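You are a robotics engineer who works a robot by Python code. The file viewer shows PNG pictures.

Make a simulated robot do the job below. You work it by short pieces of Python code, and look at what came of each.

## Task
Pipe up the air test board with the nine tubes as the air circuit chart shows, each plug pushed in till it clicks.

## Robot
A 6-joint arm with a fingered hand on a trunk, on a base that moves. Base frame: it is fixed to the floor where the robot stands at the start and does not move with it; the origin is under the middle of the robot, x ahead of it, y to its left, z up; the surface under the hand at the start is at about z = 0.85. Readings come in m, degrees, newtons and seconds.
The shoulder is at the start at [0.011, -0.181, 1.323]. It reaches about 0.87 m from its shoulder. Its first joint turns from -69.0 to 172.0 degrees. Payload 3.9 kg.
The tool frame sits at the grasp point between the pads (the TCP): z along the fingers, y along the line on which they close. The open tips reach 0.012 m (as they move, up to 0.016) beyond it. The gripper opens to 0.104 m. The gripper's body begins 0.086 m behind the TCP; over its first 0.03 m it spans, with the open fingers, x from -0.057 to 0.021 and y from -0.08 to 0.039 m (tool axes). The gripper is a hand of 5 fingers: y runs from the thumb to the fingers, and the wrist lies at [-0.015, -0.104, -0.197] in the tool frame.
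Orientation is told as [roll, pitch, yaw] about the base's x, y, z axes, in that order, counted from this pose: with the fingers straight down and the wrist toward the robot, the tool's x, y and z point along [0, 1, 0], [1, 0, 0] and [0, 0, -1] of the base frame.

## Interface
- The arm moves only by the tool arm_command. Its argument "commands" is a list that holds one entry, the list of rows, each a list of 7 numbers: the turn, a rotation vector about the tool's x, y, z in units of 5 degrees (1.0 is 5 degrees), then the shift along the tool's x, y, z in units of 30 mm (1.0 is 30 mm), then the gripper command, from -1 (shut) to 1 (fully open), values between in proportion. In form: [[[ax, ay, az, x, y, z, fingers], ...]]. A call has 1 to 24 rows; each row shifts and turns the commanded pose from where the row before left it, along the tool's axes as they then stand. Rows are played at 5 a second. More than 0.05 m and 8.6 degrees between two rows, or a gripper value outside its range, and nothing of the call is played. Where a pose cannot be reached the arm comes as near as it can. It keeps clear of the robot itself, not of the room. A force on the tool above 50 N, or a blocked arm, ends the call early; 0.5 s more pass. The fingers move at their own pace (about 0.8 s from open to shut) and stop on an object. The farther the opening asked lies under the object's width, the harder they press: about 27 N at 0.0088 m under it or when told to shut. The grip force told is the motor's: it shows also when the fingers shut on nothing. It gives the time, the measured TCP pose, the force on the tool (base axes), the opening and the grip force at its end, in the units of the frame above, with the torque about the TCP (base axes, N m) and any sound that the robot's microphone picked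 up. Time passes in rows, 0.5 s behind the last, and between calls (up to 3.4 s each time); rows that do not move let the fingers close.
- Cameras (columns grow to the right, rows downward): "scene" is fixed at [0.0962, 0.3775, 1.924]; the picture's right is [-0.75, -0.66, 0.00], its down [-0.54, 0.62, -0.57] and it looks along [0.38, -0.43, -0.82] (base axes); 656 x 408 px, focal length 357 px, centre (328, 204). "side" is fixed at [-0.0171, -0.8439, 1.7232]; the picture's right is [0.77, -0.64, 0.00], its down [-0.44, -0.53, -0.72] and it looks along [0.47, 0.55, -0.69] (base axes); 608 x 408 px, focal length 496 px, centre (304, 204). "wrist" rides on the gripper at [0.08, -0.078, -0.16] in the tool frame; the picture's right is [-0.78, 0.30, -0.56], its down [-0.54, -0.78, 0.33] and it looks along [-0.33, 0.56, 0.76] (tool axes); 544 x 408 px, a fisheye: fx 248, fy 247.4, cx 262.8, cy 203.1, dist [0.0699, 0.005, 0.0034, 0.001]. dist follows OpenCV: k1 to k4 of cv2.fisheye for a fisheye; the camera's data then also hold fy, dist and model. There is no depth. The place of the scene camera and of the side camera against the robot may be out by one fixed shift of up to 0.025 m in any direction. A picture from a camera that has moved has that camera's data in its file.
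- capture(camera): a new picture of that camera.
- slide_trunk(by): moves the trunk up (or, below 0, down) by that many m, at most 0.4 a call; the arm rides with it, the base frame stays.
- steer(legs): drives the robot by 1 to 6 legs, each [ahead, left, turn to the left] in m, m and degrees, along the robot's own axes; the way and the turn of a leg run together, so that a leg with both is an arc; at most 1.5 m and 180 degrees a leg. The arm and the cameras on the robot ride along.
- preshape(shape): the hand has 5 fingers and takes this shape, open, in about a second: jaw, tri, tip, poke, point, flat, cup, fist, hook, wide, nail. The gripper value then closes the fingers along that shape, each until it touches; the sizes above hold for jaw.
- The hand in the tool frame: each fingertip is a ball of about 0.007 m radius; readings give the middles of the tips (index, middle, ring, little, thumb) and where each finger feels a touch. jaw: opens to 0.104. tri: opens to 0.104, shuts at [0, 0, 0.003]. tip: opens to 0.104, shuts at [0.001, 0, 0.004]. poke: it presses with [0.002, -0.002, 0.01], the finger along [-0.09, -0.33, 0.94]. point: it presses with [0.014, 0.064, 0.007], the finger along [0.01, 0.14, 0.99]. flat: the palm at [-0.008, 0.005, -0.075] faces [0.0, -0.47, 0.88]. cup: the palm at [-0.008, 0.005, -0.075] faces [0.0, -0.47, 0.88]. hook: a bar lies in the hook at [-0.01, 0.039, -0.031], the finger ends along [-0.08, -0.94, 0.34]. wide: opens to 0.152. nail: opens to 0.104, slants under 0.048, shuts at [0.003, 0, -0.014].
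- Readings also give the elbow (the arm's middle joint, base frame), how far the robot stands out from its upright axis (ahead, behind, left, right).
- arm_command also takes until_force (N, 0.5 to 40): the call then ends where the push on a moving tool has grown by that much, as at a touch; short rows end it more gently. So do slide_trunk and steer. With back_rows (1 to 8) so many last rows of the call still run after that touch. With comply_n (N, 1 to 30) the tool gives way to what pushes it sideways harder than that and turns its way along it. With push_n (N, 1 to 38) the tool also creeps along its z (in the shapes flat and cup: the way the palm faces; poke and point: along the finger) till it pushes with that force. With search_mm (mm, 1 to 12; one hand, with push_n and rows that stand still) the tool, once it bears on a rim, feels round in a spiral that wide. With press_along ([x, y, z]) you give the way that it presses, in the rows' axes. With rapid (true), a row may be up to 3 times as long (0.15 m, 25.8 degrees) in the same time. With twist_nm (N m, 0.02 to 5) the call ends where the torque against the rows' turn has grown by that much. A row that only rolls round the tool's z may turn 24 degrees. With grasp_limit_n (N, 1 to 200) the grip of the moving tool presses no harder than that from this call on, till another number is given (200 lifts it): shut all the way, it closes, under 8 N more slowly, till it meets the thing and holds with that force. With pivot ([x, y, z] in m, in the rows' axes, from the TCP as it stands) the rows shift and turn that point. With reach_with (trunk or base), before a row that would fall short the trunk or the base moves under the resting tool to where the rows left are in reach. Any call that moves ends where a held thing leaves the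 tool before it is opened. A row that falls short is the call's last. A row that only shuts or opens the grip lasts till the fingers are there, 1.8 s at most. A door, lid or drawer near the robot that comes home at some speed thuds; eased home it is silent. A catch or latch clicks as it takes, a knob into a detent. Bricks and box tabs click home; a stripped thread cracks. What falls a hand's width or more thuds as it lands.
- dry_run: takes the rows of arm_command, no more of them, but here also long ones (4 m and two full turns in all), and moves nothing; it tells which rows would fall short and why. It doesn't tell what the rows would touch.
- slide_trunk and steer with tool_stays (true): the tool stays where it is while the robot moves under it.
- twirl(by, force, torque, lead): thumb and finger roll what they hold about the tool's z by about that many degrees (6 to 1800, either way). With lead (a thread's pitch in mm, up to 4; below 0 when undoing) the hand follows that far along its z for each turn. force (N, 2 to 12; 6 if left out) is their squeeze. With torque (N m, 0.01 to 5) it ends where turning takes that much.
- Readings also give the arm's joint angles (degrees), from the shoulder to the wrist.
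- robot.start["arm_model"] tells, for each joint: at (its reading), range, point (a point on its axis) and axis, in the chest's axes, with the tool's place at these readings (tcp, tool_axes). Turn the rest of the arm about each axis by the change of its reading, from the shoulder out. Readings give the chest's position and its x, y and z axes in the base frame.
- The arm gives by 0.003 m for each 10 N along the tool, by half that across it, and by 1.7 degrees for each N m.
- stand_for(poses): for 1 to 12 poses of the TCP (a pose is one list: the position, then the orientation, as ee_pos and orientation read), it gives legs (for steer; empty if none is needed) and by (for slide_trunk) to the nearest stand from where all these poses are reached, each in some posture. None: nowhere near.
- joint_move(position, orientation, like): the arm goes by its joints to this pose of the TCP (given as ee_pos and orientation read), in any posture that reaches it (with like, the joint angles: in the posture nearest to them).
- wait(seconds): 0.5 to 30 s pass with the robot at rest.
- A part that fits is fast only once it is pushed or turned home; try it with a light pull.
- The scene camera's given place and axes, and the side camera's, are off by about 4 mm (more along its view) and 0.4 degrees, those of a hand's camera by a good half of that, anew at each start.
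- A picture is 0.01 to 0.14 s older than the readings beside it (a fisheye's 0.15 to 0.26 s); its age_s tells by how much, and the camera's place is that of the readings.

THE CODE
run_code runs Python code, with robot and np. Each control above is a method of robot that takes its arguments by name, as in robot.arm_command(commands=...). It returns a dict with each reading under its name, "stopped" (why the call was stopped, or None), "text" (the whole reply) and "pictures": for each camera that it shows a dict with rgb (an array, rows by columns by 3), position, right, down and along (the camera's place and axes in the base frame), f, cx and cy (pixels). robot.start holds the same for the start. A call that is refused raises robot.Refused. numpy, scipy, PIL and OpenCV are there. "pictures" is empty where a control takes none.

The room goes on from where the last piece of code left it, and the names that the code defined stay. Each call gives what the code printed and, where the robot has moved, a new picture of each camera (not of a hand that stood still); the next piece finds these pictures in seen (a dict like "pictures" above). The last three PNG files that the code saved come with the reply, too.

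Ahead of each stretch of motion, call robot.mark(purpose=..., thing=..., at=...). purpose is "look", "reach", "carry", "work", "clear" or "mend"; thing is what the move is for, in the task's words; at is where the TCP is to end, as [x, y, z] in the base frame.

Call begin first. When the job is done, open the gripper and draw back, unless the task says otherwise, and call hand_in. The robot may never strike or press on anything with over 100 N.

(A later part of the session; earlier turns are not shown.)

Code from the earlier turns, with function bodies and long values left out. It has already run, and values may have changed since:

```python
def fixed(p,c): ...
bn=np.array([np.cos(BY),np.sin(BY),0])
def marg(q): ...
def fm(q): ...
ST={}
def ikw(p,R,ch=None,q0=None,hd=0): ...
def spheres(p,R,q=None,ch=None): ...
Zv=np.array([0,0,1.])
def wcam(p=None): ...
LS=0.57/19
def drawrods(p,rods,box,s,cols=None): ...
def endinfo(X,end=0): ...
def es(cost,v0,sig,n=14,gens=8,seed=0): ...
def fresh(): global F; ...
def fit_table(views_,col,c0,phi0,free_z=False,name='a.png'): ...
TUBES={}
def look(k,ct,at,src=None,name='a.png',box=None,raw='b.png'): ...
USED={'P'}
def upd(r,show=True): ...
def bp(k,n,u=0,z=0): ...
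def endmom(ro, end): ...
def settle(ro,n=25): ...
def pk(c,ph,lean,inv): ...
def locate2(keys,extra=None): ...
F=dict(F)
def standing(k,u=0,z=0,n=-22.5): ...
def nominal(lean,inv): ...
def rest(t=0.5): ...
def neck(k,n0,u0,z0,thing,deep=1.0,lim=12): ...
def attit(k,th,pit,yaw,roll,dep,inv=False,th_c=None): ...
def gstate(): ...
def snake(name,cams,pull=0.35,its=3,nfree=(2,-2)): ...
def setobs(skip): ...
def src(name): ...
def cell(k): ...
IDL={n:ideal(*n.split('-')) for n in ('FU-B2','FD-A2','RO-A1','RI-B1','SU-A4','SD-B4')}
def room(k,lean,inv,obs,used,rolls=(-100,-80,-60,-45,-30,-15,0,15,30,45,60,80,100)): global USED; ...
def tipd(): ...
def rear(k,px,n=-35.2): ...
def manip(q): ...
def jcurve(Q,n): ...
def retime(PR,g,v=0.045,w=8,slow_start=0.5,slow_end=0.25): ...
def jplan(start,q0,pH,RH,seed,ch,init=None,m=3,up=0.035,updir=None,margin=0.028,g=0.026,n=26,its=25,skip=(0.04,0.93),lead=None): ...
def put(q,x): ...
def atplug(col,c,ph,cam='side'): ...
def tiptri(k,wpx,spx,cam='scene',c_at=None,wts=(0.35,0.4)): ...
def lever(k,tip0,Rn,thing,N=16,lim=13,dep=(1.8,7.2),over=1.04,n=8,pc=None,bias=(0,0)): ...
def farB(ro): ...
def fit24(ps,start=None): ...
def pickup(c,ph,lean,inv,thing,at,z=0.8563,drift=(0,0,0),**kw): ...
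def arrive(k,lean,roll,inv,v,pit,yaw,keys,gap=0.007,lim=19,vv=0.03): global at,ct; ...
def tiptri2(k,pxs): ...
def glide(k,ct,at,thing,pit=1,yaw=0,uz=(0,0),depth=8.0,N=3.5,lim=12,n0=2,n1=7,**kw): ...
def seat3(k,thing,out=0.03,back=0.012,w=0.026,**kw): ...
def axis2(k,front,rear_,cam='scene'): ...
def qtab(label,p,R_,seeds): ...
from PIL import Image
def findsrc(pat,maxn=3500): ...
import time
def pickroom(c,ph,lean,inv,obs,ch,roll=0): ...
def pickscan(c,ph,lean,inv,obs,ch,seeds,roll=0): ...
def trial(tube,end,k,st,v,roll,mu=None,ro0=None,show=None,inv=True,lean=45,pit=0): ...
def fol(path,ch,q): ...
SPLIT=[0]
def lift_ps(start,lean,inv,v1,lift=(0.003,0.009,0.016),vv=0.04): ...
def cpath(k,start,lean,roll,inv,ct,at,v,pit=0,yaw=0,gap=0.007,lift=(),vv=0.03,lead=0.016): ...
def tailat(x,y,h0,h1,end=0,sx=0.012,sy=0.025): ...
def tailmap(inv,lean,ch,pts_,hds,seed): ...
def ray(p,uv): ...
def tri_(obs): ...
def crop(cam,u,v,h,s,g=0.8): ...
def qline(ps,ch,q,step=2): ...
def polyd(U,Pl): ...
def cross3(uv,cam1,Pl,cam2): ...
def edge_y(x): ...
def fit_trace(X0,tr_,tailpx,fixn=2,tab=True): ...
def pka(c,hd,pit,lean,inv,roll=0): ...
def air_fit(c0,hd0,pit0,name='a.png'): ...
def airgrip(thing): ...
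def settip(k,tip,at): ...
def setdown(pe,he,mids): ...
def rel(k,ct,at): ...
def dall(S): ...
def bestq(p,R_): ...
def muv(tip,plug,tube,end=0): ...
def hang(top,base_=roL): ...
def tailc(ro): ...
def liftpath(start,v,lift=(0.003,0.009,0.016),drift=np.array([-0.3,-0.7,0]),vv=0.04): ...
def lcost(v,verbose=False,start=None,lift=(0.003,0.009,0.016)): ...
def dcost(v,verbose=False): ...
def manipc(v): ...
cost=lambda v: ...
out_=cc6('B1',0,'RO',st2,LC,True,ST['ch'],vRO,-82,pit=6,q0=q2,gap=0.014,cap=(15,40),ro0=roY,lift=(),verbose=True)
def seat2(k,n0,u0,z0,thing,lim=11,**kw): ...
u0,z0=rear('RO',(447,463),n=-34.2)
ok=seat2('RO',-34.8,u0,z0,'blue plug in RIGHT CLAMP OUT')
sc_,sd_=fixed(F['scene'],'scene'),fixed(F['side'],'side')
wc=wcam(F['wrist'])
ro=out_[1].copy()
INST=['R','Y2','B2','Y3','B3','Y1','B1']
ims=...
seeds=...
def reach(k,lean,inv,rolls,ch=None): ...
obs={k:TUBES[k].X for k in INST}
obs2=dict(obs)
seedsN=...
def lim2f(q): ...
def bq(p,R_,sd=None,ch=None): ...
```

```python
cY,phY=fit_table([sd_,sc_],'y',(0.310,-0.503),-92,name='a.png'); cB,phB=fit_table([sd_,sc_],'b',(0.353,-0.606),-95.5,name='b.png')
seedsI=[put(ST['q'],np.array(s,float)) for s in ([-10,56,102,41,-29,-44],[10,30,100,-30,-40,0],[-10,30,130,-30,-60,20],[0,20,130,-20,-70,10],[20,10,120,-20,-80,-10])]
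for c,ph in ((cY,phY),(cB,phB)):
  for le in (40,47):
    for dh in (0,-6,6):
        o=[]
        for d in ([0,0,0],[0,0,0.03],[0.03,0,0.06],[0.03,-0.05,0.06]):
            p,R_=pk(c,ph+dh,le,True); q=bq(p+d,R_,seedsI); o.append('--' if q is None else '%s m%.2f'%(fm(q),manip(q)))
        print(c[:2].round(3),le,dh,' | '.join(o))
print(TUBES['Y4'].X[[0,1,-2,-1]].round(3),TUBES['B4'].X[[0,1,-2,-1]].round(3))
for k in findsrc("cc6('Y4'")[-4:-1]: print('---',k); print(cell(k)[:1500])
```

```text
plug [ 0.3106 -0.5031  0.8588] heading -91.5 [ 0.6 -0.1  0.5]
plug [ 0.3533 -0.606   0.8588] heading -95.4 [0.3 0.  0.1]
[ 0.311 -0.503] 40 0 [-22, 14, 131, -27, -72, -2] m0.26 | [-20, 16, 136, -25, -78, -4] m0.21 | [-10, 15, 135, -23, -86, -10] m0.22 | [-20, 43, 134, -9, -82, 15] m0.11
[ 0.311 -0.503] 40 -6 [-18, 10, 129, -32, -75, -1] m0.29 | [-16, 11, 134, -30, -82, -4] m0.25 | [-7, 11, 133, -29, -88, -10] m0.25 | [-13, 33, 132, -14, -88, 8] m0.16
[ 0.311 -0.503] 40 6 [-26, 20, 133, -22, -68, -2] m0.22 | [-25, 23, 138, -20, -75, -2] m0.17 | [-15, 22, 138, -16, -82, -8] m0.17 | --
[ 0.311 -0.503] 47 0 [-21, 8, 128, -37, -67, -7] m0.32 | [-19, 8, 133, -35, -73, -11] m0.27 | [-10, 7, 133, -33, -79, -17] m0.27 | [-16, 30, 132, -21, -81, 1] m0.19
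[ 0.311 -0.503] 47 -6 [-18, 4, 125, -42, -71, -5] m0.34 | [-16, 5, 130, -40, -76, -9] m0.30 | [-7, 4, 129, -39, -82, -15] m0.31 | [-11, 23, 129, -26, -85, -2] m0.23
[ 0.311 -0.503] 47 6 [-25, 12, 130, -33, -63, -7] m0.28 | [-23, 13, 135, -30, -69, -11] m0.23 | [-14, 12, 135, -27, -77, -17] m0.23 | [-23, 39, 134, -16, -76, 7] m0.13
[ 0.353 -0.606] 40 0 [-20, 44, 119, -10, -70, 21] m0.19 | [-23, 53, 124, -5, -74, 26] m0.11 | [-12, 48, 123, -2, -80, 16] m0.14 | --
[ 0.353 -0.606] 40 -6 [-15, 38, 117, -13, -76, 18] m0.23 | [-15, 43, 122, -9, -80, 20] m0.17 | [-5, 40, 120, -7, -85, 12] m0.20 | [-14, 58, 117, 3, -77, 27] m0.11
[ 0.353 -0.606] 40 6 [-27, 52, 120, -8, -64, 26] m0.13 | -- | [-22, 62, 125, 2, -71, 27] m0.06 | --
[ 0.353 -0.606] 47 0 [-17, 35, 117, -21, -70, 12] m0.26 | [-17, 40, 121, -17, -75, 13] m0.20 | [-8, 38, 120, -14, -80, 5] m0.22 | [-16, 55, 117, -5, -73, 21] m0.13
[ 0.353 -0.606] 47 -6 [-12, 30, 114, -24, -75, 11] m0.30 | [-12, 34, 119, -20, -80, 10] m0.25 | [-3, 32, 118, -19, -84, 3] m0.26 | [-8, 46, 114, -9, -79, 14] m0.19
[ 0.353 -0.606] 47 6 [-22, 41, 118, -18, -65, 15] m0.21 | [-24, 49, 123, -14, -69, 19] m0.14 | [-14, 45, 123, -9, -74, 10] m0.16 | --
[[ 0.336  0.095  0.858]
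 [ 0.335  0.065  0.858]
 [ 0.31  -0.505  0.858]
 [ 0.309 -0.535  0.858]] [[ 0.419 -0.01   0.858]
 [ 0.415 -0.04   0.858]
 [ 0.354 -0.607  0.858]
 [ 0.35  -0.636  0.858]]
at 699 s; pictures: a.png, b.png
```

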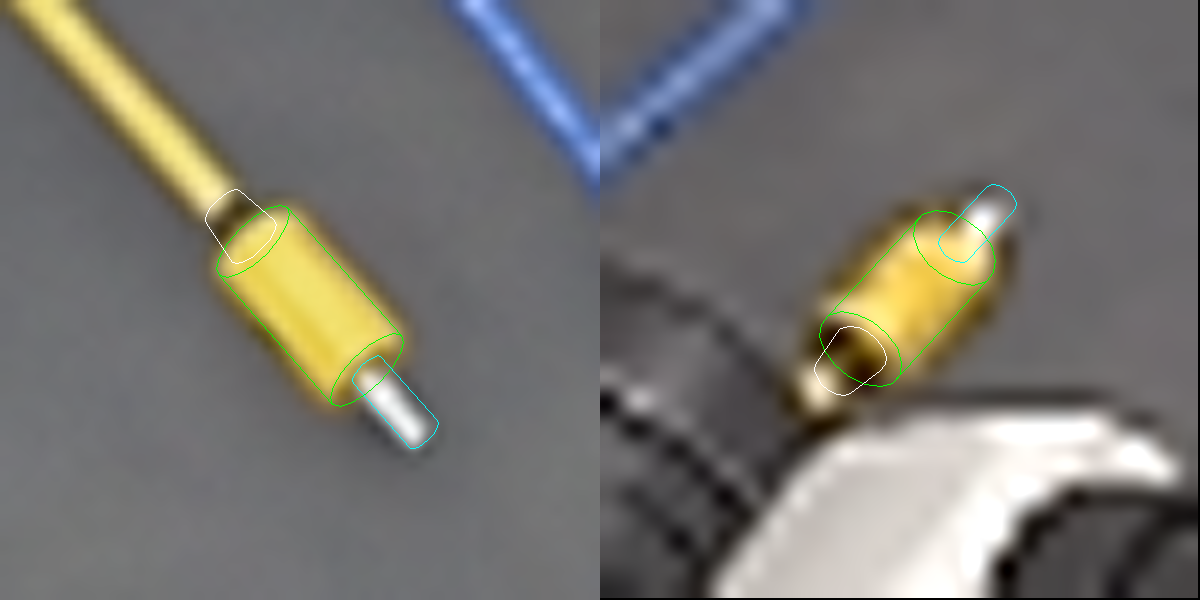

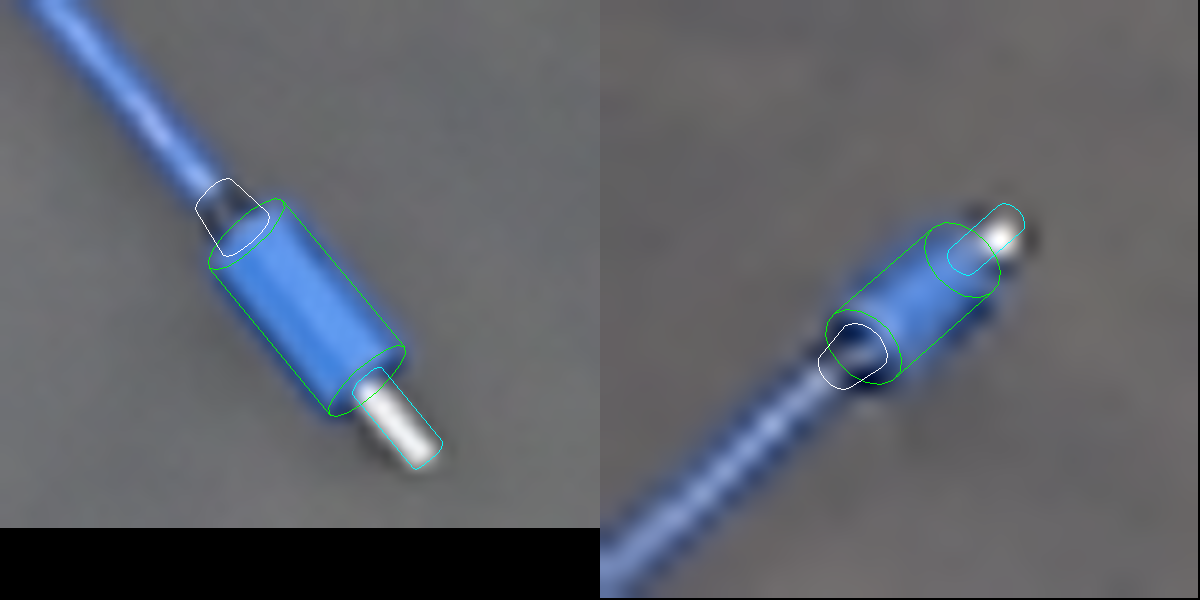

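```python
LN=47; stY=pk(cY,phY,LN,True); qY=bq(*stY,seedsI); LC=43; SPLIT[0]=0
def noend(ro): return 0
cost=lambda v: cc6('Y4',1,'B4',stY,LC,True,ST['ch'],v,5,pit=8,q0=qY,gap=0.012,cap=(16,40),far=noend)
v0=[0.38,-0.56,0.91,-70,0,14, 0.54,-0.60,0.96,-25,5,16]
t_=time.time(); print(cost(v0)); best=es(cost,v0,[0.02,0.02,0.015,8,6,5]*2,n=12,gens=10); print(best[0],best[1].round(3).tolist(),time.time()-t_)
vB4=best[1].copy(); oB4=cc6('Y4',1,'B4',stY,LC,True,ST['ch'],vB4,5,pit=8,q0=qY,gap=0.012,cap=(16,40),far=noend,verbose=True); qline(oB4[0],ST['ch'],qY,step=3)
```

```text
80.33988087524635
14.186285494134527 [0.43, -0.575, 0.885, -66.068, 3.953, 17.78, 0.592, -0.658, 0.924, -31.525, -7.769, 20.099] 31.56318759918213
cost 14.19 len 0.45 pen 0.87 hook 0.00 (up 0.000 hard 0.00) hand 0.00
 pivot [2, 6, 9, 7, 5, 3, 1, 0, 0, -1, 0, 1, 3, 6, 9, 14, 16, 16, 17, 17] 
 other [-1, -1, -1, 0, -1, -2, -3, -5, -7, -9, -11, -13, -15, -18, -19, -6, 3, 6, 7, 4] far end [ 0.335 -0.129  0.858 99.69 ]
 hand-tube [86, 74, 63, 57, 54, 52, 53, 57, 63, 50, 42, 42, 44, 41, 36, 27, 21] 
 plug-tube [158, 150, 147, 146, 147, 151, 157, 165, 171, 168, 161, 145, 123, 96, 69, 50, 44] 
 tip [326, 325, 324, 308, 287, 267, 248, 230, 205, 181, 160, 140, 120, 98, 75, 51, 31, 25, 18, 9] 
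 own tube [52, 51, 50, 49, 48, 47, 46, 46, 46, 46, 46, 48, 53, 56, 58, 58, 58] []
rows 20 err 0.0000 margin 14 maxdq 20 board 0.038 table 0.011 plugs 0.025 j2 8 j4 69 end [37, 39, 69, 85, -70, -118] {}
0 [ 0.31 -0.5   0.86] [-21, 8, 128, -37, -67, -7] e0.000 m0.31
3 [ 0.33 -0.51  0.88] [-20, 13, 129, -34, -67, -8] e0.000 m0.29
6 [ 0.4  -0.56  0.88] [-19, 31, 119, -24, -51, -5] e0.000 m0.25
9 [ 0.47 -0.6   0.9 ] [-12, 42, 107, -10, -33, -16] e0.000 m0.21
12 [ 0.55 -0.63  0.91] [3, 46, 97, 35, -30, -63] e0.000 m0.25
15 [ 0.6  -0.6   0.93] [21, 46, 84, 76, -49, -104] e0.000 m0.27
18 [ 0.62 -0.53  0.93] [33, 40, 73, 86, -68, -116] e0.000 m0.27
at 699 s; pictures: a.png
```

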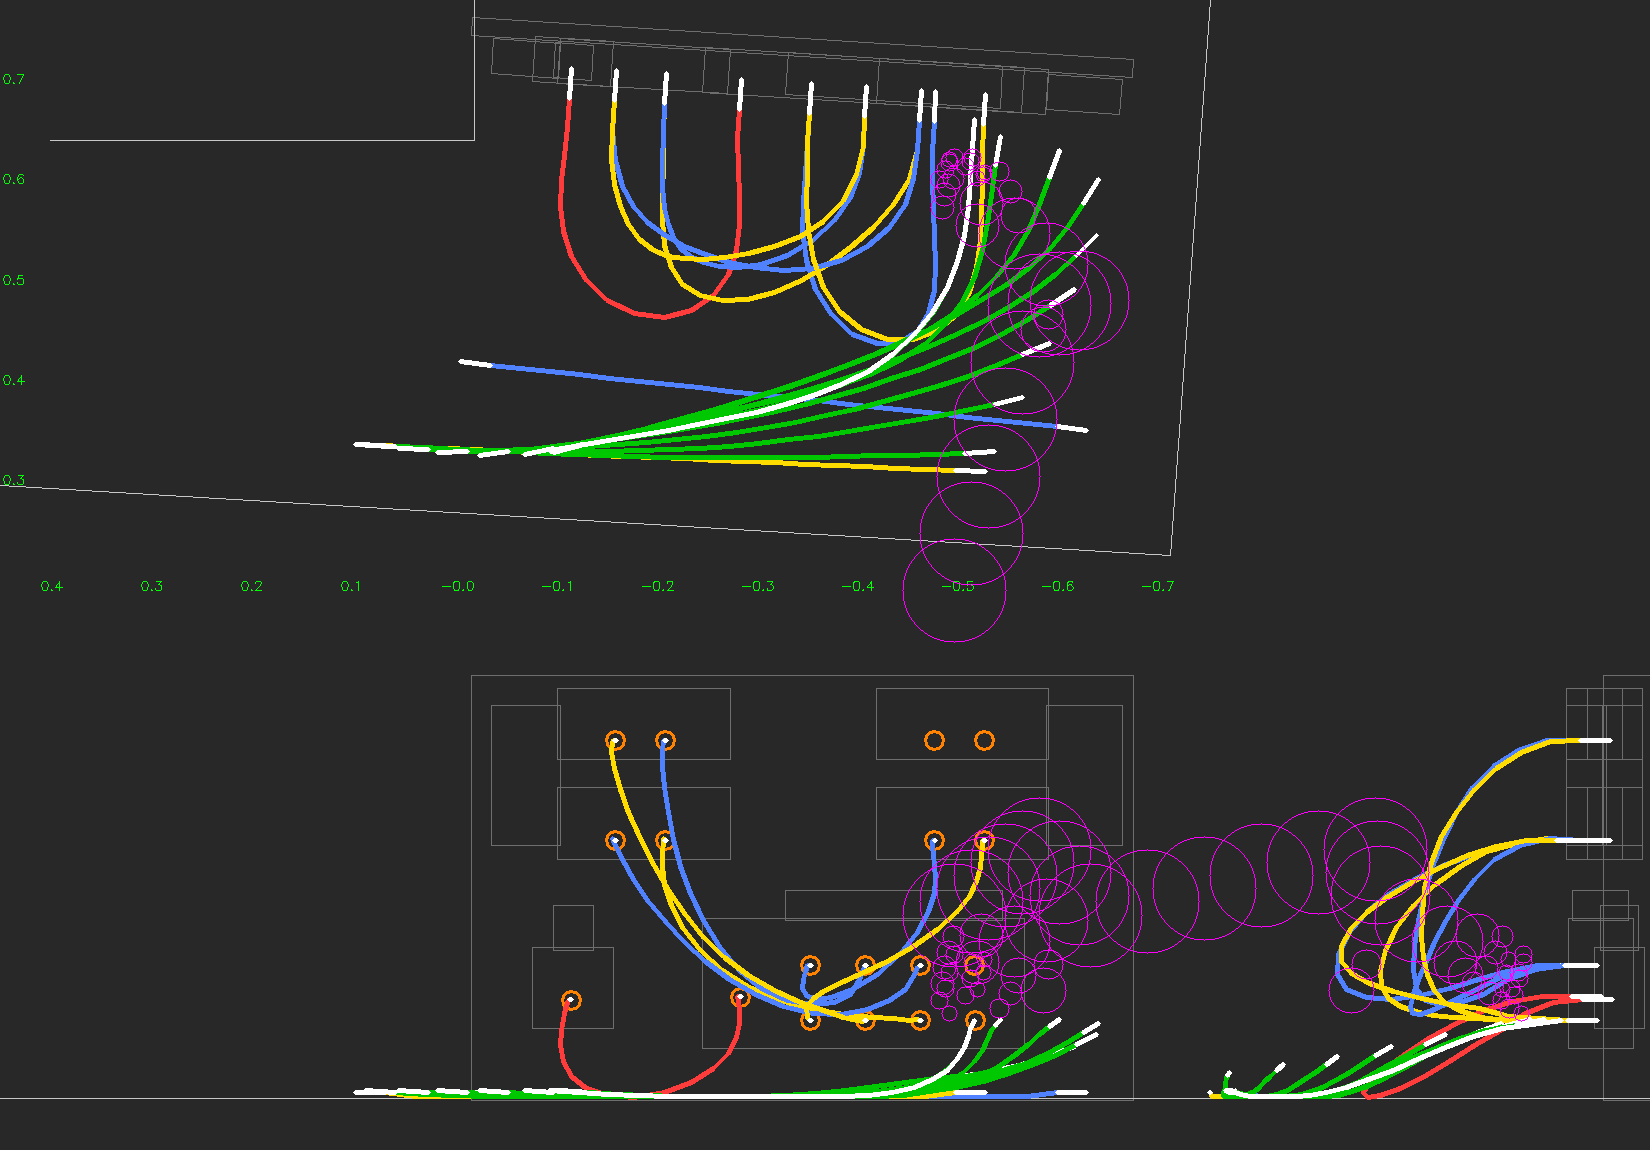

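```python
obsY=dict(obs); obsY['SDB4']=IDL['SD-B4'].X
rl=(-100,-85,-70,-45,-20,0,15,30,45,60,70,85,100)
room('SU',34,False,obsY,['SD','B4'],rolls=rl); room('SU',42,True,obsY,['SD','B4'],rolls=rl)
room('A4',34,False,obsY,['SD','B4'],rolls=rl); room('A4',42,True,obsY,['SD','B4'],rolls=rl)
room('B4',34,False,obs2,['SU','A4'],rolls=rl); room('SD',34,False,obs,['B4'],rolls=rl); room('SD',34,False,obs2,['B4','A4','SU'],rolls=rl)
seeds+= [np.array([70,35,0,60,60,-105,130.]),np.array([50,35,0,70,80,-90,100.]),np.array([50,20,0,70,20,-100,90.])]
reach('A4',34,False,(45,60,75,90)); reach('B4',34,False,(60,75,90)); reach('SU',34,False,(0,20,40,70,85,100))
for dy in (-0.08,-0.14):
    ch=ST['ch']+[0,dy,0]; print('chest',ch.round(3)); reach('A4',42,True,(30,45,60,75,90),ch); reach('B4',42,True,(15,30,45,60),ch); reach('A4',34,False,(60,85),ch); reach('SD',34,False,(85,),ch); reach('SU',42,True,(-85,),ch)
```

```text
SU nrm 34 -100:b22 p51 B3 47 | -85:b22 p49 B3 33 | -70:b22 p44 B3 28 | -45:b22 p34 SDB4 38 | -20:b22 p22 SDB4 27 | 0:b22 p14 SDB4 18 | 15:b22 p9 SDB4 12 | 30:x | 45:x | 60:x | 70:b22 p8 SDB4 -12 | 85:b22 p16 SDB4 -3 | 100:b22 p15 SDB4 -8
SU inv 42 -100:b12 p46 SDB4 50 | -85:b12 p50 SDB4 55 | -70:b12 p52 SDB4 55 | -45:b12 p40 SDB4 44 | -20:b12 p27 SDB4 30 | 0:b14 p16 SDB4 18 | 15:b14 p8 SDB4 9 | 30:b12 p3 SDB4 3 | 45:x | 60:b12 p8 SDB4 -5 | 70:x | 85:x | 100:x
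A4 nrm 34 -100:x | -85:x | -70:b22 p6 Y3 -39 | -45:b22 p3 B2 -5 | -20:b22 p9 B1 11 | 0:b22 p20 B1 -18 | 15:b22 p22 B1 -14 | 30:b22 p8 SDB4 -30 | 45:b22 p34 SDB4 -24 | 60:b22 p31 Y1 13 | 70:b22 p26 Y1 30 | 85:b22 p20 SDB4 25 | 100:b22 p15 SDB4 17
A4 inv 42 -100:x | -85:x | -70:x | -45:x | -20:b14 p11 Y1 -26 | 0:b15 p13 Y1 -9 | 15:b15 p17 Y1 8 | 30:b13 p20 Y1 23 | 45:b12 p36 Y1 39 | 60:b12 p36 SDB4 39 | 70:b14 p31 SDB4 34 | 85:x | 100:x
B4 nrm 34 -100:x | -85:x | -70:x | -45:x | -20:b22 p10 B2 -11 | 0:b22 p11 SUA4 -6 | 15:x | 30:x | 45:b22 p3 Y1 -16 | 60:b22 p6 SUA4 4 | 70:b22 p9 SUA4 11 | 85:b22 p17 SUA4 20 | 100:b22 p26 SUA4 29
SD nrm 34 -100:b22 p33 B1 24 | -85:b22 p50 B1 48 | -70:b22 p64 B1 66 | -45:b22 p81 B1 85 | -20:b22 p96 B1 101 | 0:b22 p99 Y1 104 | 15:b22 p93 Y1 98 | 30:b22 p87 Y1 91 | 45:b22 p80 Y1 85 | 60:b22 p73 Y1 78 | 70:b22 p69 Y1 74 | 85:b22 p63 Y1 66 | 100:b22 p51 Y1 55
SD nrm 34 -100:b22 p15 SUA4 -17 | -85:b22 p14 SUA4 -6 | -70:b22 p10 SUA4 3 | -45:x | -20:b22 p6 SUA4 8 | 0:b22 p16 SUA4 19 | 15:b22 p25 SUA4 28 | 30:b22 p34 SUA4 37 | 45:b22 p42 SUA4 46 | 60:b22 p49 SUA4 53 | 70:b22 p53 SUA4 54 | 85:b22 p52 SUA4 53 | 100:b22 p47 SUA4 51
A4 nrm 45: [49, 25, 71, 24, -93, 109] m0.32 | 60: [50, 30, 66, 42, -91, 112] m0.26 | 75: [52, 34, 57, 58, -89, 111] m0.20 | 90: [58, 35, 41, 71, -88, 106] m0.11
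B4 nrm 60: [47, 29, 62, 42, -85, 108] m0.25 | 75: [51, 32, 50, 58, -83, 105] m0.17 | 90: --
SU nrm 0: [71, 3, 69, -37, -101, 83] m0.40 | 20: [75, 9, 68, -16, -111, 92] m0.36 | 40: -- | 70: [75, 29, 66, 47, -113, 125] m0.23 | 85: [72, 34, 64, 64, -107, 132] m0.21 | 100: [68, 38, 61, 80, -100, 137] m0.20
chest [-0.018 -0.199  1.233]
A4 inv 30: [45, 35, 63, 97, -75, -102] m0.23 | 45: [47, 35, 50, 112, -77, -109] m0.16 | 60: [59, 33, 20, 121, -87, -119] m0.00 | 75: -- | 90: --
B4 inv 15: [42, 30, 67, 81, -75, -105] m0.26 | 30: [45, 32, 54, 98, -75, -112] m0.18 | 45: [59, 32, 21, 108, -84, -126] m0.00 | 60: --
A4 nrm 60: [45, 23, 79, 36, -95, 120] m0.35 | 85: [44, 31, 71, 66, -86, 123] m0.27
SD nrm 85: [68, 32, 72, 66, -107, 138] m0.26
SU inv -85: [66, -13, 70, -47, -97, -139] m0.39
chest [-0.018 -0.259  1.233]
A4 inv 30: [39, 30, 76, 92, -70, -94] m0.29 | 45: [39, 31, 66, 109, -68, -101] m0.24 | 60: [41, 31, 53, 125, -71, -108] m0.19 | 75: [46, 29, 35, 138, -78, -114] m0.10 | 90: --
B4 inv 15: [38, 25, 77, 74, -73, -98] m0.32 | 30: [38, 28, 68, 93, -69, -103] m0.26 | 45: [41, 29, 55, 111, -71, -112] m0.19 | 60: [49, 28, 30, 124, -80, -122] m0.06
A4 nrm 60: [43, 15, 85, 29, -98, 124] m0.41 | 85: [40, 25, 81, 61, -86, 131] m0.34
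SD nrm 85: [64, 27, 82, 63, -107, 146] m0.31
SU inv -85: [66, -20, 66, -52, -97, -134] m0.37
at 699 s; pictures: none, as the robot has not moved
```

```python
TUBES['Y4'].r[0]=0.004; TUBES['B4'].r[0]=0.004
def tailY(ro,x=0.35,y=-0.31):
    e=endinfo(ro.X,0); tilt=np.degrees(np.arcsin((ro.X[1,2]-ro.X[0,2])/LS))
    return ((e[0]-x)/0.012)**2+((e[1]-y)/0.03)**2+(max(0,72-e[3],e[3]-108)/10)**2+(max(0,e[2]-0.8590)/0.002)**2+(max(0,ro.X[4,2]-0.875)/0.008)**2
cost=lambda v: cc6('Y4',1,'SD',stY,LC,True,ST['ch'],v,-85,pit=12,q0=qY,gap=0.012,cap=(16,42),far=tailY)
v0=[0.37,-0.55,0.94,-82,-10,20, 0.47,-0.62,1.15,-50,-55,42, 0.57,-0.57,1.22,-15,-82,24]
t_=time.time(); print(cost(v0)); best=es(cost,v0,[0.02,0.02,0.015,8,8,5]*3,n=12,gens=12); print(best[0],best[1].round(3).tolist(),time.time()-t_)
vSD=best[1].copy(); oSD=cc6('Y4',1,'SD',stY,LC,True,ST['ch'],vSD,-85,pit=12,q0=qY,gap=0.012,cap=(16,42),far=tailY,verbose=True); qline(oSD[0],ST['ch'],qY,step=3); print(oSD[1].X[:10].round(3).tolist())
```

```text
18.984855881851146
12.184998858339574 [0.328, -0.585, 0.96, -69.614, -18.676, 21.044, 0.43, -0.635, 1.148, -33.201, -58.093, 52.562, 0.604, -0.624, 1.204, -14.946, -72.014, 30.56] 54.53684425354004
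cost 12.18 len 0.60 pen 0.01 hook 0.02 (up 0.007 hard 0.07) hand 0.00
 pivot [2, 6, 9, 10, 10, 9, 8, 7, 5, 3, 1, 0, -5, -3, -4, -4, -5, -3, -2, -2, -1, 2, 4, 5] 
 other [-1, -1, -1, -3, -6, -9, -12, -14, -15, -16, -17, -18, -19, -20, -22, -23, -26, -28, -31, -36, -39, -41, -43, -44] far end [  0.354  -0.283   0.858 117.559]
 hand-tube [91, 84, 78, 73, 67, 65, 63, 61, 61, 62, 62, 62, 60, 58, 55, 52, 50, 50, 51, 52, 50] 
 plug-tube [161, 157, 150, 144, 137, 133, 129, 126, 126, 126, 128, 128, 127, 125, 121, 117, 109, 97, 86, 83, 82] 
 tip [326, 325, 324, 321, 317, 314, 311, 306, 289, 272, 256, 241, 225, 209, 189, 162, 134, 104, 75, 49, 30, 26, 19, 9] 
 own tube [53, 52, 51, 50, 49, 48, 47, 45, 45, 43, 43, 43, 42, 41, 41, 41, 40, 40, 41, 41, 41] [('Y1', 13, [-0.02, -0.07, -0.01])]
rows 24 err 0.0000 margin 10 maxdq 11 board 0.027 table 0.011 plugs 0.054 j2 4 j4 87 end [55, 4, 87, -31, -89, -140] {}
0 [ 0.31 -0.5   0.86] [-21, 8, 128, -37, -67, -7] e0.000 m0.31
3 [ 0.31 -0.52  0.89] [-20, 13, 132, -33, -73, -12] e0.000 m0.26
6 [ 0.34 -0.57  0.96] [-18, 33, 134, -24, -80, -22] e0.000 m0.15
9 [ 0.37 -0.6   1.03] [-14, 46, 133, -22, -82, -33] e0.000 m0.10
12 [ 0.42 -0.62  1.11] [-2, 44, 127, -24, -77, -55] e0.000 m0.14
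15 [ 0.49 -0.63  1.16] [18, 35, 118, -20, -74, -85] e0.000 m0.25
18 [ 0.57 -0.62  1.19] [40, 22, 103, -17, -79, -112] e0.000 m0.39
21 [ 0.61 -0.55  1.2 ] [52, 8, 92, -26, -89, -136] e0.000 m0.44
[[0.34, -0.256, 0.855], [0.354, -0.283, 0.858], [0.368, -0.309, 0.861], [0.381, -0.335, 0.865], [0.395, -0.361, 0.872], [0.409, -0.386, 0.882], [0.422, -0.41, 0.895], [0.435, -0.431, 0.911], [0.447, -0.451, 0.93], [0.458, -0.468, 0.952]]
at 699 s; pictures: a.png
```

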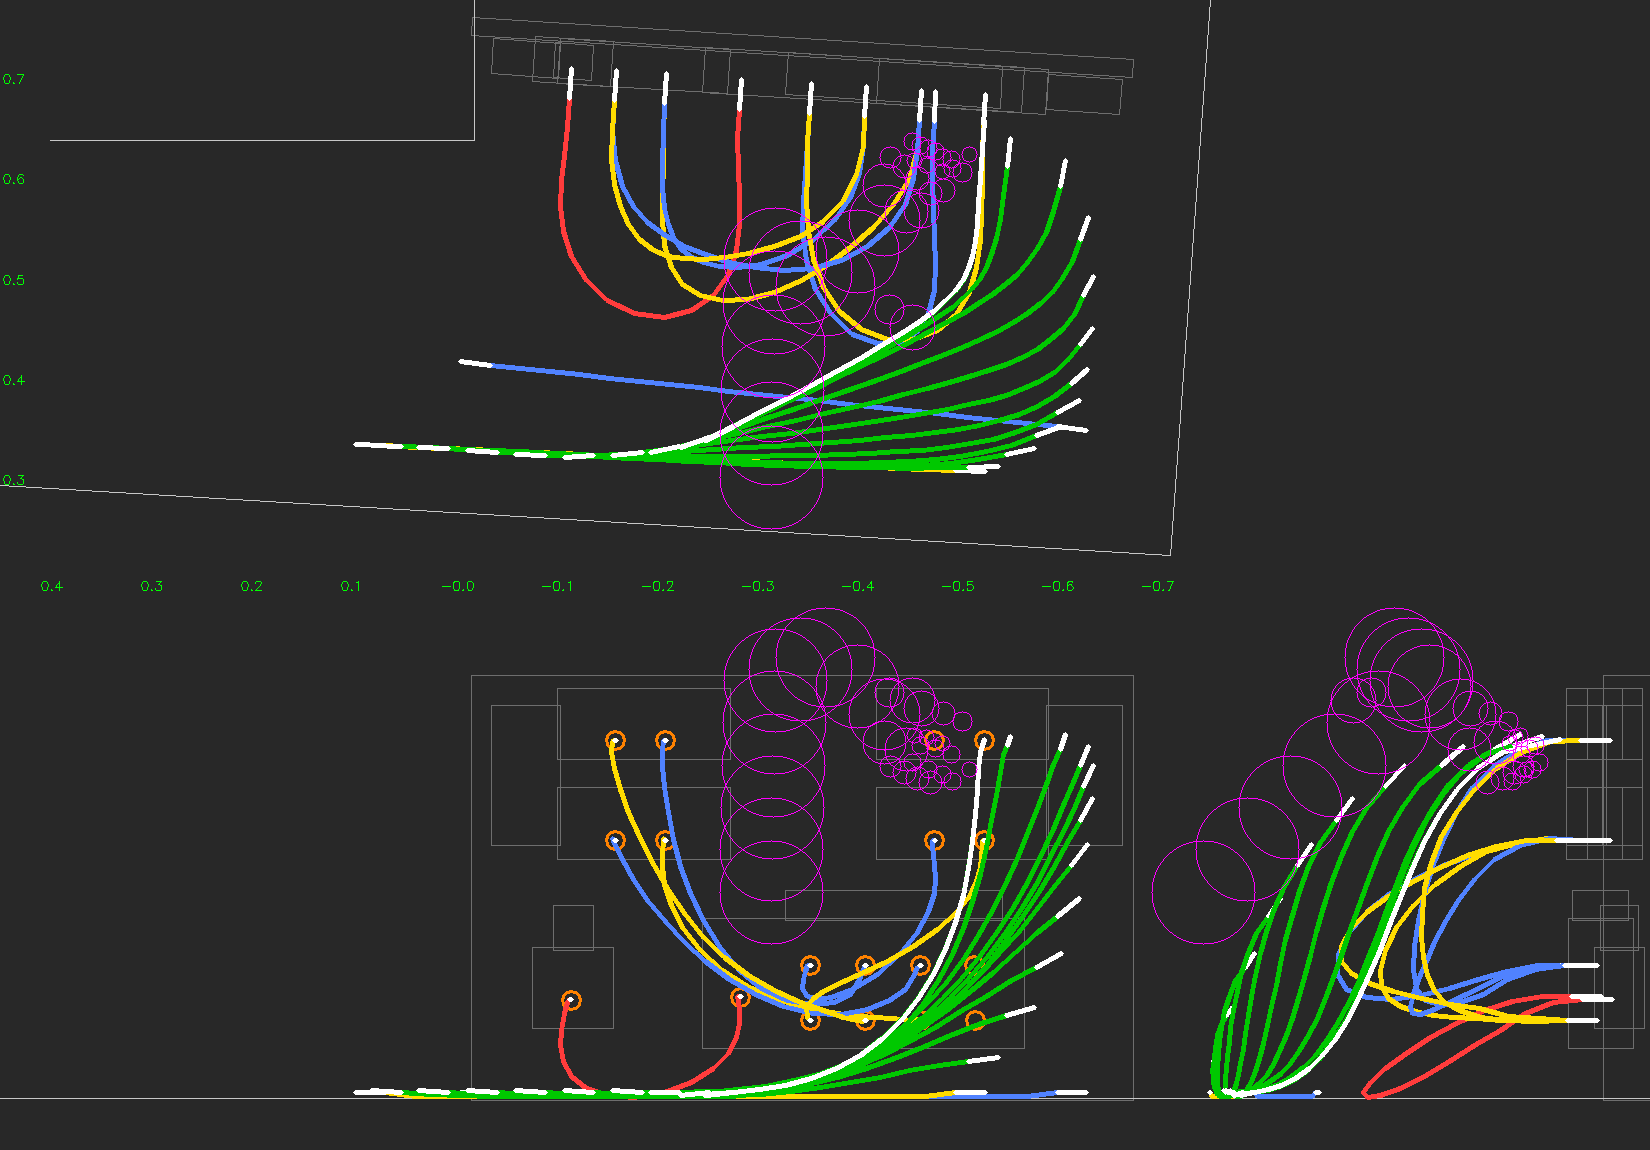

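```python
TUBES['Y4'].r[0]=0.006
def manipp(ps,q0,lo=0.13):
    q=q0.copy(); m=[]
    for p,R_,g in ps: q,e=ikw(p,R_,ST['ch'],q); m.append(manip(q))
    return ((np.maximum(0,lo-np.array(m))/0.025)**2).sum()
ctC,atC=nominal(LC,True)
def tY(ro): return tailY(ro,0.345,-0.285)
RB4=8; PB4=10
def cost(v,verbose=False):
    c=cc6('Y4',1,'B4',stY,LC,True,ST['ch'],v,RB4,pit=PB4,q0=qY,gap=0.012,cap=(17,40),far=tY,verbose=verbose)
    return c if verbose or c>79 else c+manipp(cpath('B4',stY,LC,RB4,True,ctC,atC,v,PB4,0,0.012,(0.003,0.009,0.016),0.03),qY)
v0=[0.38,-0.60,0.89,-88,0,10, 0.50,-0.80,0.93,-72,0,12, 0.58,-0.70,0.94,-10,0,14]
t_=time.time(); print(cost(v0)); best=es(cost,v0,[0.02,0.02,0.012,8,6,5]*3,n=12,gens=13); print(best[0],best[1].round(3).tolist(),time.time()-t_)
vB4=best[1].copy(); oB4=cost(vB4,True); qline(oB4[0],ST['ch'],qY,step=3)
```

```text
27.83027413087494
11.257502755433423 [0.368, -0.625, 0.878, -78.875, -11.384, 8.479, 0.505, -0.85, 0.922, -71.43, -17.539, 14.438, 0.577, -0.719, 0.928, -0.468, -6.972, 25.213] 74.99952363967896
cost 11.26 len 0.71 pen 0.08 hook 0.00 (up 0.000 hard 0.00) hand 0.00
 pivot [2, 6, 9, 8, 7, 6, 6, 6, 6, 6, 7, 7, 8, 8, 8, 8, 7, 7, 10, 11, 11, 11, 10, 10, 11, 11, 12, 13, 14, 14, 14] 
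 other [-1, -1, -1, -1, -1, -2, -2, -3, -3, -3, -3, -3, -4, -4, -6, -10, -12, -14, -12, -7, -5, -2, 1, 5, 9, 12, 15, 17, 19, 19, 18] far end [ 0.342 -0.254  0.858 69.137]
 hand-tube [95, 94, 94, 96, 99, 100, 102, 97, 89, 84, 85, 92, 104, 116, 129, 143, 159, 175, 170, 154, 134, 114, 95, 78, 63, 49, 31, 24] 
 plug-tube [167, 174, 180, 189, 198, 210, 223, 237, 252, 268, 284, 298, 305, 303, 297, 289, 279, 268, 254, 237, 217, 189, 159, 129, 99, 71, 51, 44] 
 tip [326, 325, 324, 317, 310, 304, 301, 293, 285, 279, 276, 268, 259, 249, 239, 227, 215, 201, 187, 171, 153, 134, 112, 95, 87, 76, 51, 32, 25, 18, 9] 
 own tube [53, 52, 52, 51, 51, 51, 51, 52, 52, 52, 52, 51, 50, 49, 48, 49, 50, 50, 50, 51, 53, 54, 55, 56, 57, 57, 57, 58] []
rows 31 err 0.0000 margin 14 maxdq 17 board 0.040 table 0.011 plugs 0.026 j2 8 j4 48 end [36, 39, 67, 91, -69, -122] {'B4': (18, 4)}
0 [ 0.31 -0.5   0.86] [-21, 8, 128, -37, -67, -7] e0.000 m0.31
3 [ 0.32 -0.52  0.88] [-20, 15, 129, -31, -72, -7] e0.000 m0.27
6 [ 0.36 -0.6   0.88] [-19, 42, 121, -12, -70, 1] e0.000 m0.19
9 [ 0.4  -0.68  0.89] [-14, 54, 109, 0, -61, -3] e0.000 m0.17
12 [ 0.45 -0.76  0.9 ] [0, 53, 92, 9, -53, -22] e0.000 m0.25
15 [ 0.51 -0.81  0.92] [14, 52, 76, 28, -40, -55] e0.000 m0.26
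18 [ 0.54 -0.79  0.93] [16, 58, 72, 71, -34, -98] e0.000 m0.19
21 [ 0.56 -0.74  0.93] [27, 57, 58, 103, -52, -140] e0.000 m0.18
24 [ 0.59 -0.66  0.93] [38, 51, 50, 103, -70, -149] e0.000 m0.15
27 [ 0.6  -0.57  0.93] [33, 46, 65, 98, -68, -131] e0.000 m0.22
30 [ 0.63 -0.52  0.93] [36, 39, 67, 91, -69, -122] e0.000 m0.24
at 699 s; pictures: a.png
```

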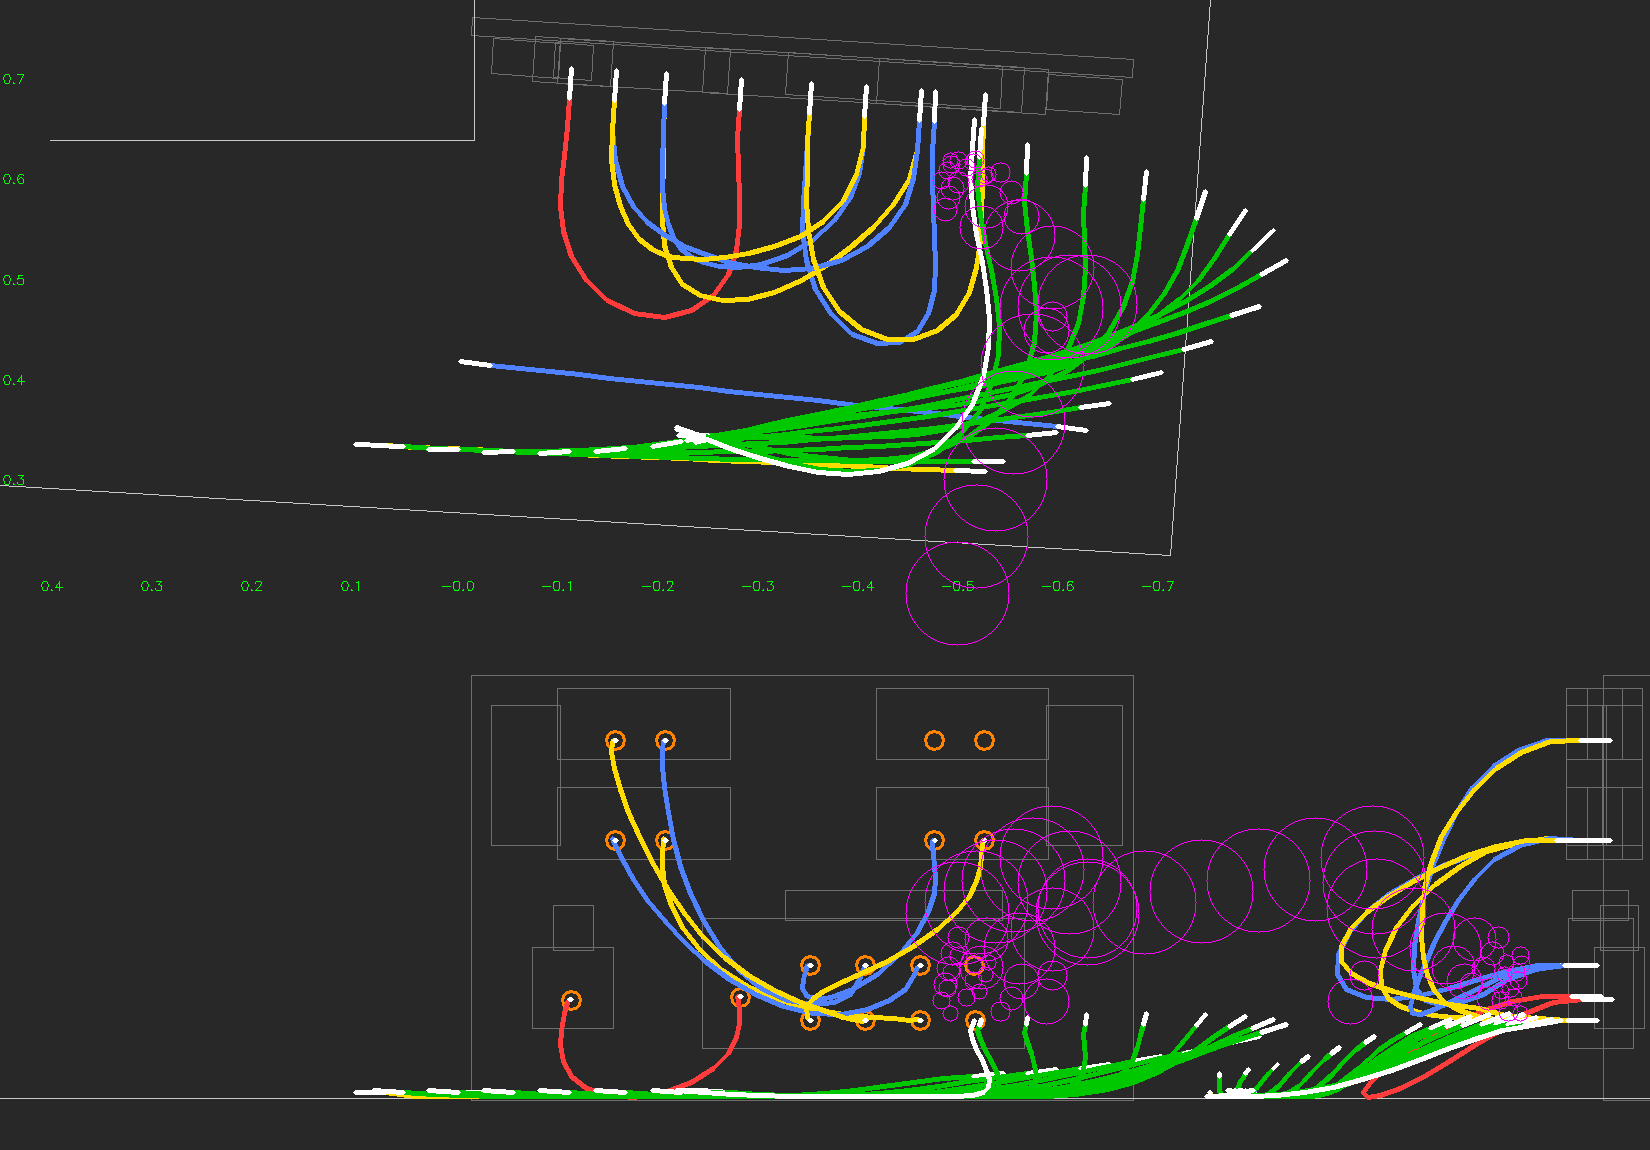

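```python
Y4lie=TUBES['Y4']; idl=IDL['SD-B4'].copy(); TUBES['Y4']=idl
setobs('Y4'); idl.X[5:-5,1]-=0.02; settle(idl,15); print(idl.X[[6,9,11,13,16]].round(3).tolist(),idl.fix.keys())
stB=pk(cB,phB,LN,True); qB=bq(*stB,seedsI)
def tailB(ro):
    e=endinfo(ro.X,0)
    return (max(0,0.36-e[0],e[0]-0.40)/0.012)**2+(max(0,-0.36-e[1],e[1]+0.28)/0.02)**2+(max(0,72-e[3],e[3]-108)/10)**2+(max(0,e[2]-0.8590)/0.002)**2+(max(0,ro.X[4,2]-0.875)/0.008)**2
PSU=16
def cost(v,verbose=False):
    c=cc6('B4',1,'SU',stB,LC,True,ST['ch'],v,-85,pit=PSU,q0=qB,gap=0.012,cap=(16,40),far=tailB,verbose=verbose)
    return c if verbose or c>79 else c+manipp(cpath('SU',stB,LC,-85,True,ctC,atC,v,PSU,0,0.012,(0.003,0.009,0.016),0.03),qB)
v0=[0.42,-0.63,0.94,-85,-12,20, 0.50,-0.68,1.20,-50,-58,48, 0.56,-0.57,1.27,-15,-82,34]
t_=time.time(); print(cost(v0)); best=es(cost,v0,[0.02,0.02,0.02,8,8,5]*3,n=12,gens=13); print(best[0],best[1].round(3).tolist(),time.time()-t_)
vSU=best[1].copy(); oSU=cost(vSU,True); qline(oSU[0],ST['ch'],qB,step=3); print(oSU[1].X[:10].round(3).tolist())
```

```text
[[0.519, -0.525, 1.16], [0.462, -0.521, 1.091], [0.448, -0.518, 1.033], [0.464, -0.517, 0.976], [0.537, -0.518, 0.929]] dict_keys([0, 1, 21, 20])
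27.30366734368734
12.159762867237063 [0.376, -0.657, 0.959, -83.501, -16.569, 26.619, 0.47, -0.692, 1.177, -47.815, -54.046, 44.113, 0.558, -0.53, 1.262, -6.84, -80.884, 34.851] 78.94737815856934
cost 12.16 len 0.63 pen 0.00 hook 0.01 (up 0.005 hard 0.13) hand 0.00
 pivot [2, 6, 9, 9, 9, 8, 8, 8, 7, 6, 7, 5, 5, 3, 1, 0, 0, 0, 1, 1, 3, 6, 8, 9, 10] 
 other [-2, -1, -1, -2, -3, -5, -7, -9, -11, -13, -15, -17, -20, -22, -24, -26, -29, -30, -31, -33, -34, -33, -33, -32, -32] far end [ 0.401 -0.251  0.858 95.477]
 hand-tube [79, 68, 59, 52, 47, 43, 41, 40, 40, 41, 38, 33, 26, 16, 10, 11, 11, 18, 26, 41, 54, 52] 
 plug-tube [153, 146, 142, 139, 138, 140, 142, 144, 145, 143, 137, 127, 112, 95, 76, 60, 45, 35, 26, 28, 36, 39] 
 tip [309, 308, 307, 304, 299, 294, 288, 281, 265, 247, 231, 217, 202, 185, 168, 153, 139, 122, 107, 91, 74, 55, 37, 21, 9] 
 own tube [53, 52, 52, 51, 50, 50, 49, 49, 48, 47, 46, 45, 44, 43, 43, 43, 43, 43, 45, 46, 47, 47] [('B1', 12, [-0.01, -0.03, 0.0]), ('Y1', 10, [-0.09, -0.01, 0.03])]
rows 25 err 0.0000 margin 19 maxdq 10 board 0.027 table 0.011 plugs 0.052 j2 -4 j4 88 end [54, -4, 88, -39, -85, -137] {'Y4': (9, 17)}
0 [ 0.35 -0.6   0.86] [-17, 35, 117, -20, -71, 12] e0.000 m0.25
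3 [ 0.36 -0.61  0.89] [-15, 38, 119, -19, -75, 7] e0.000 m0.23
6 [ 0.38 -0.65  0.97] [-6, 40, 117, -21, -81, -18] e0.000 m0.22
9 [ 0.41 -0.67  1.05] [5, 41, 115, -22, -83, -41] e0.000 m0.23
12 [ 0.45 -0.68  1.13] [19, 37, 112, -23, -83, -66] e0.000 m0.27
15 [ 0.5  -0.64  1.2 ] [32, 27, 111, -25, -82, -94] e0.000 m0.34
18 [ 0.54 -0.57  1.24] [42, 13, 110, -29, -83, -119] e0.000 m0.39
21 [ 0.59 -0.5   1.23] [49, 0, 101, -35, -86, -137] e0.000 m0.44
24 [ 0.63 -0.48  1.2 ] [54, -4, 88, -39, -85, -137] e0.000 m0.44
[[0.398, -0.221, 0.856], [0.401, -0.251, 0.858], [0.404, -0.28, 0.86], [0.407, -0.31, 0.863], [0.411, -0.339, 0.87], [0.415, -0.367, 0.879], [0.42, -0.393, 0.893], [0.426, -0.416, 0.911], [0.433, -0.436, 0.932], [0.441, -0.452, 0.956]]
at 699 s; pictures: a.png
```

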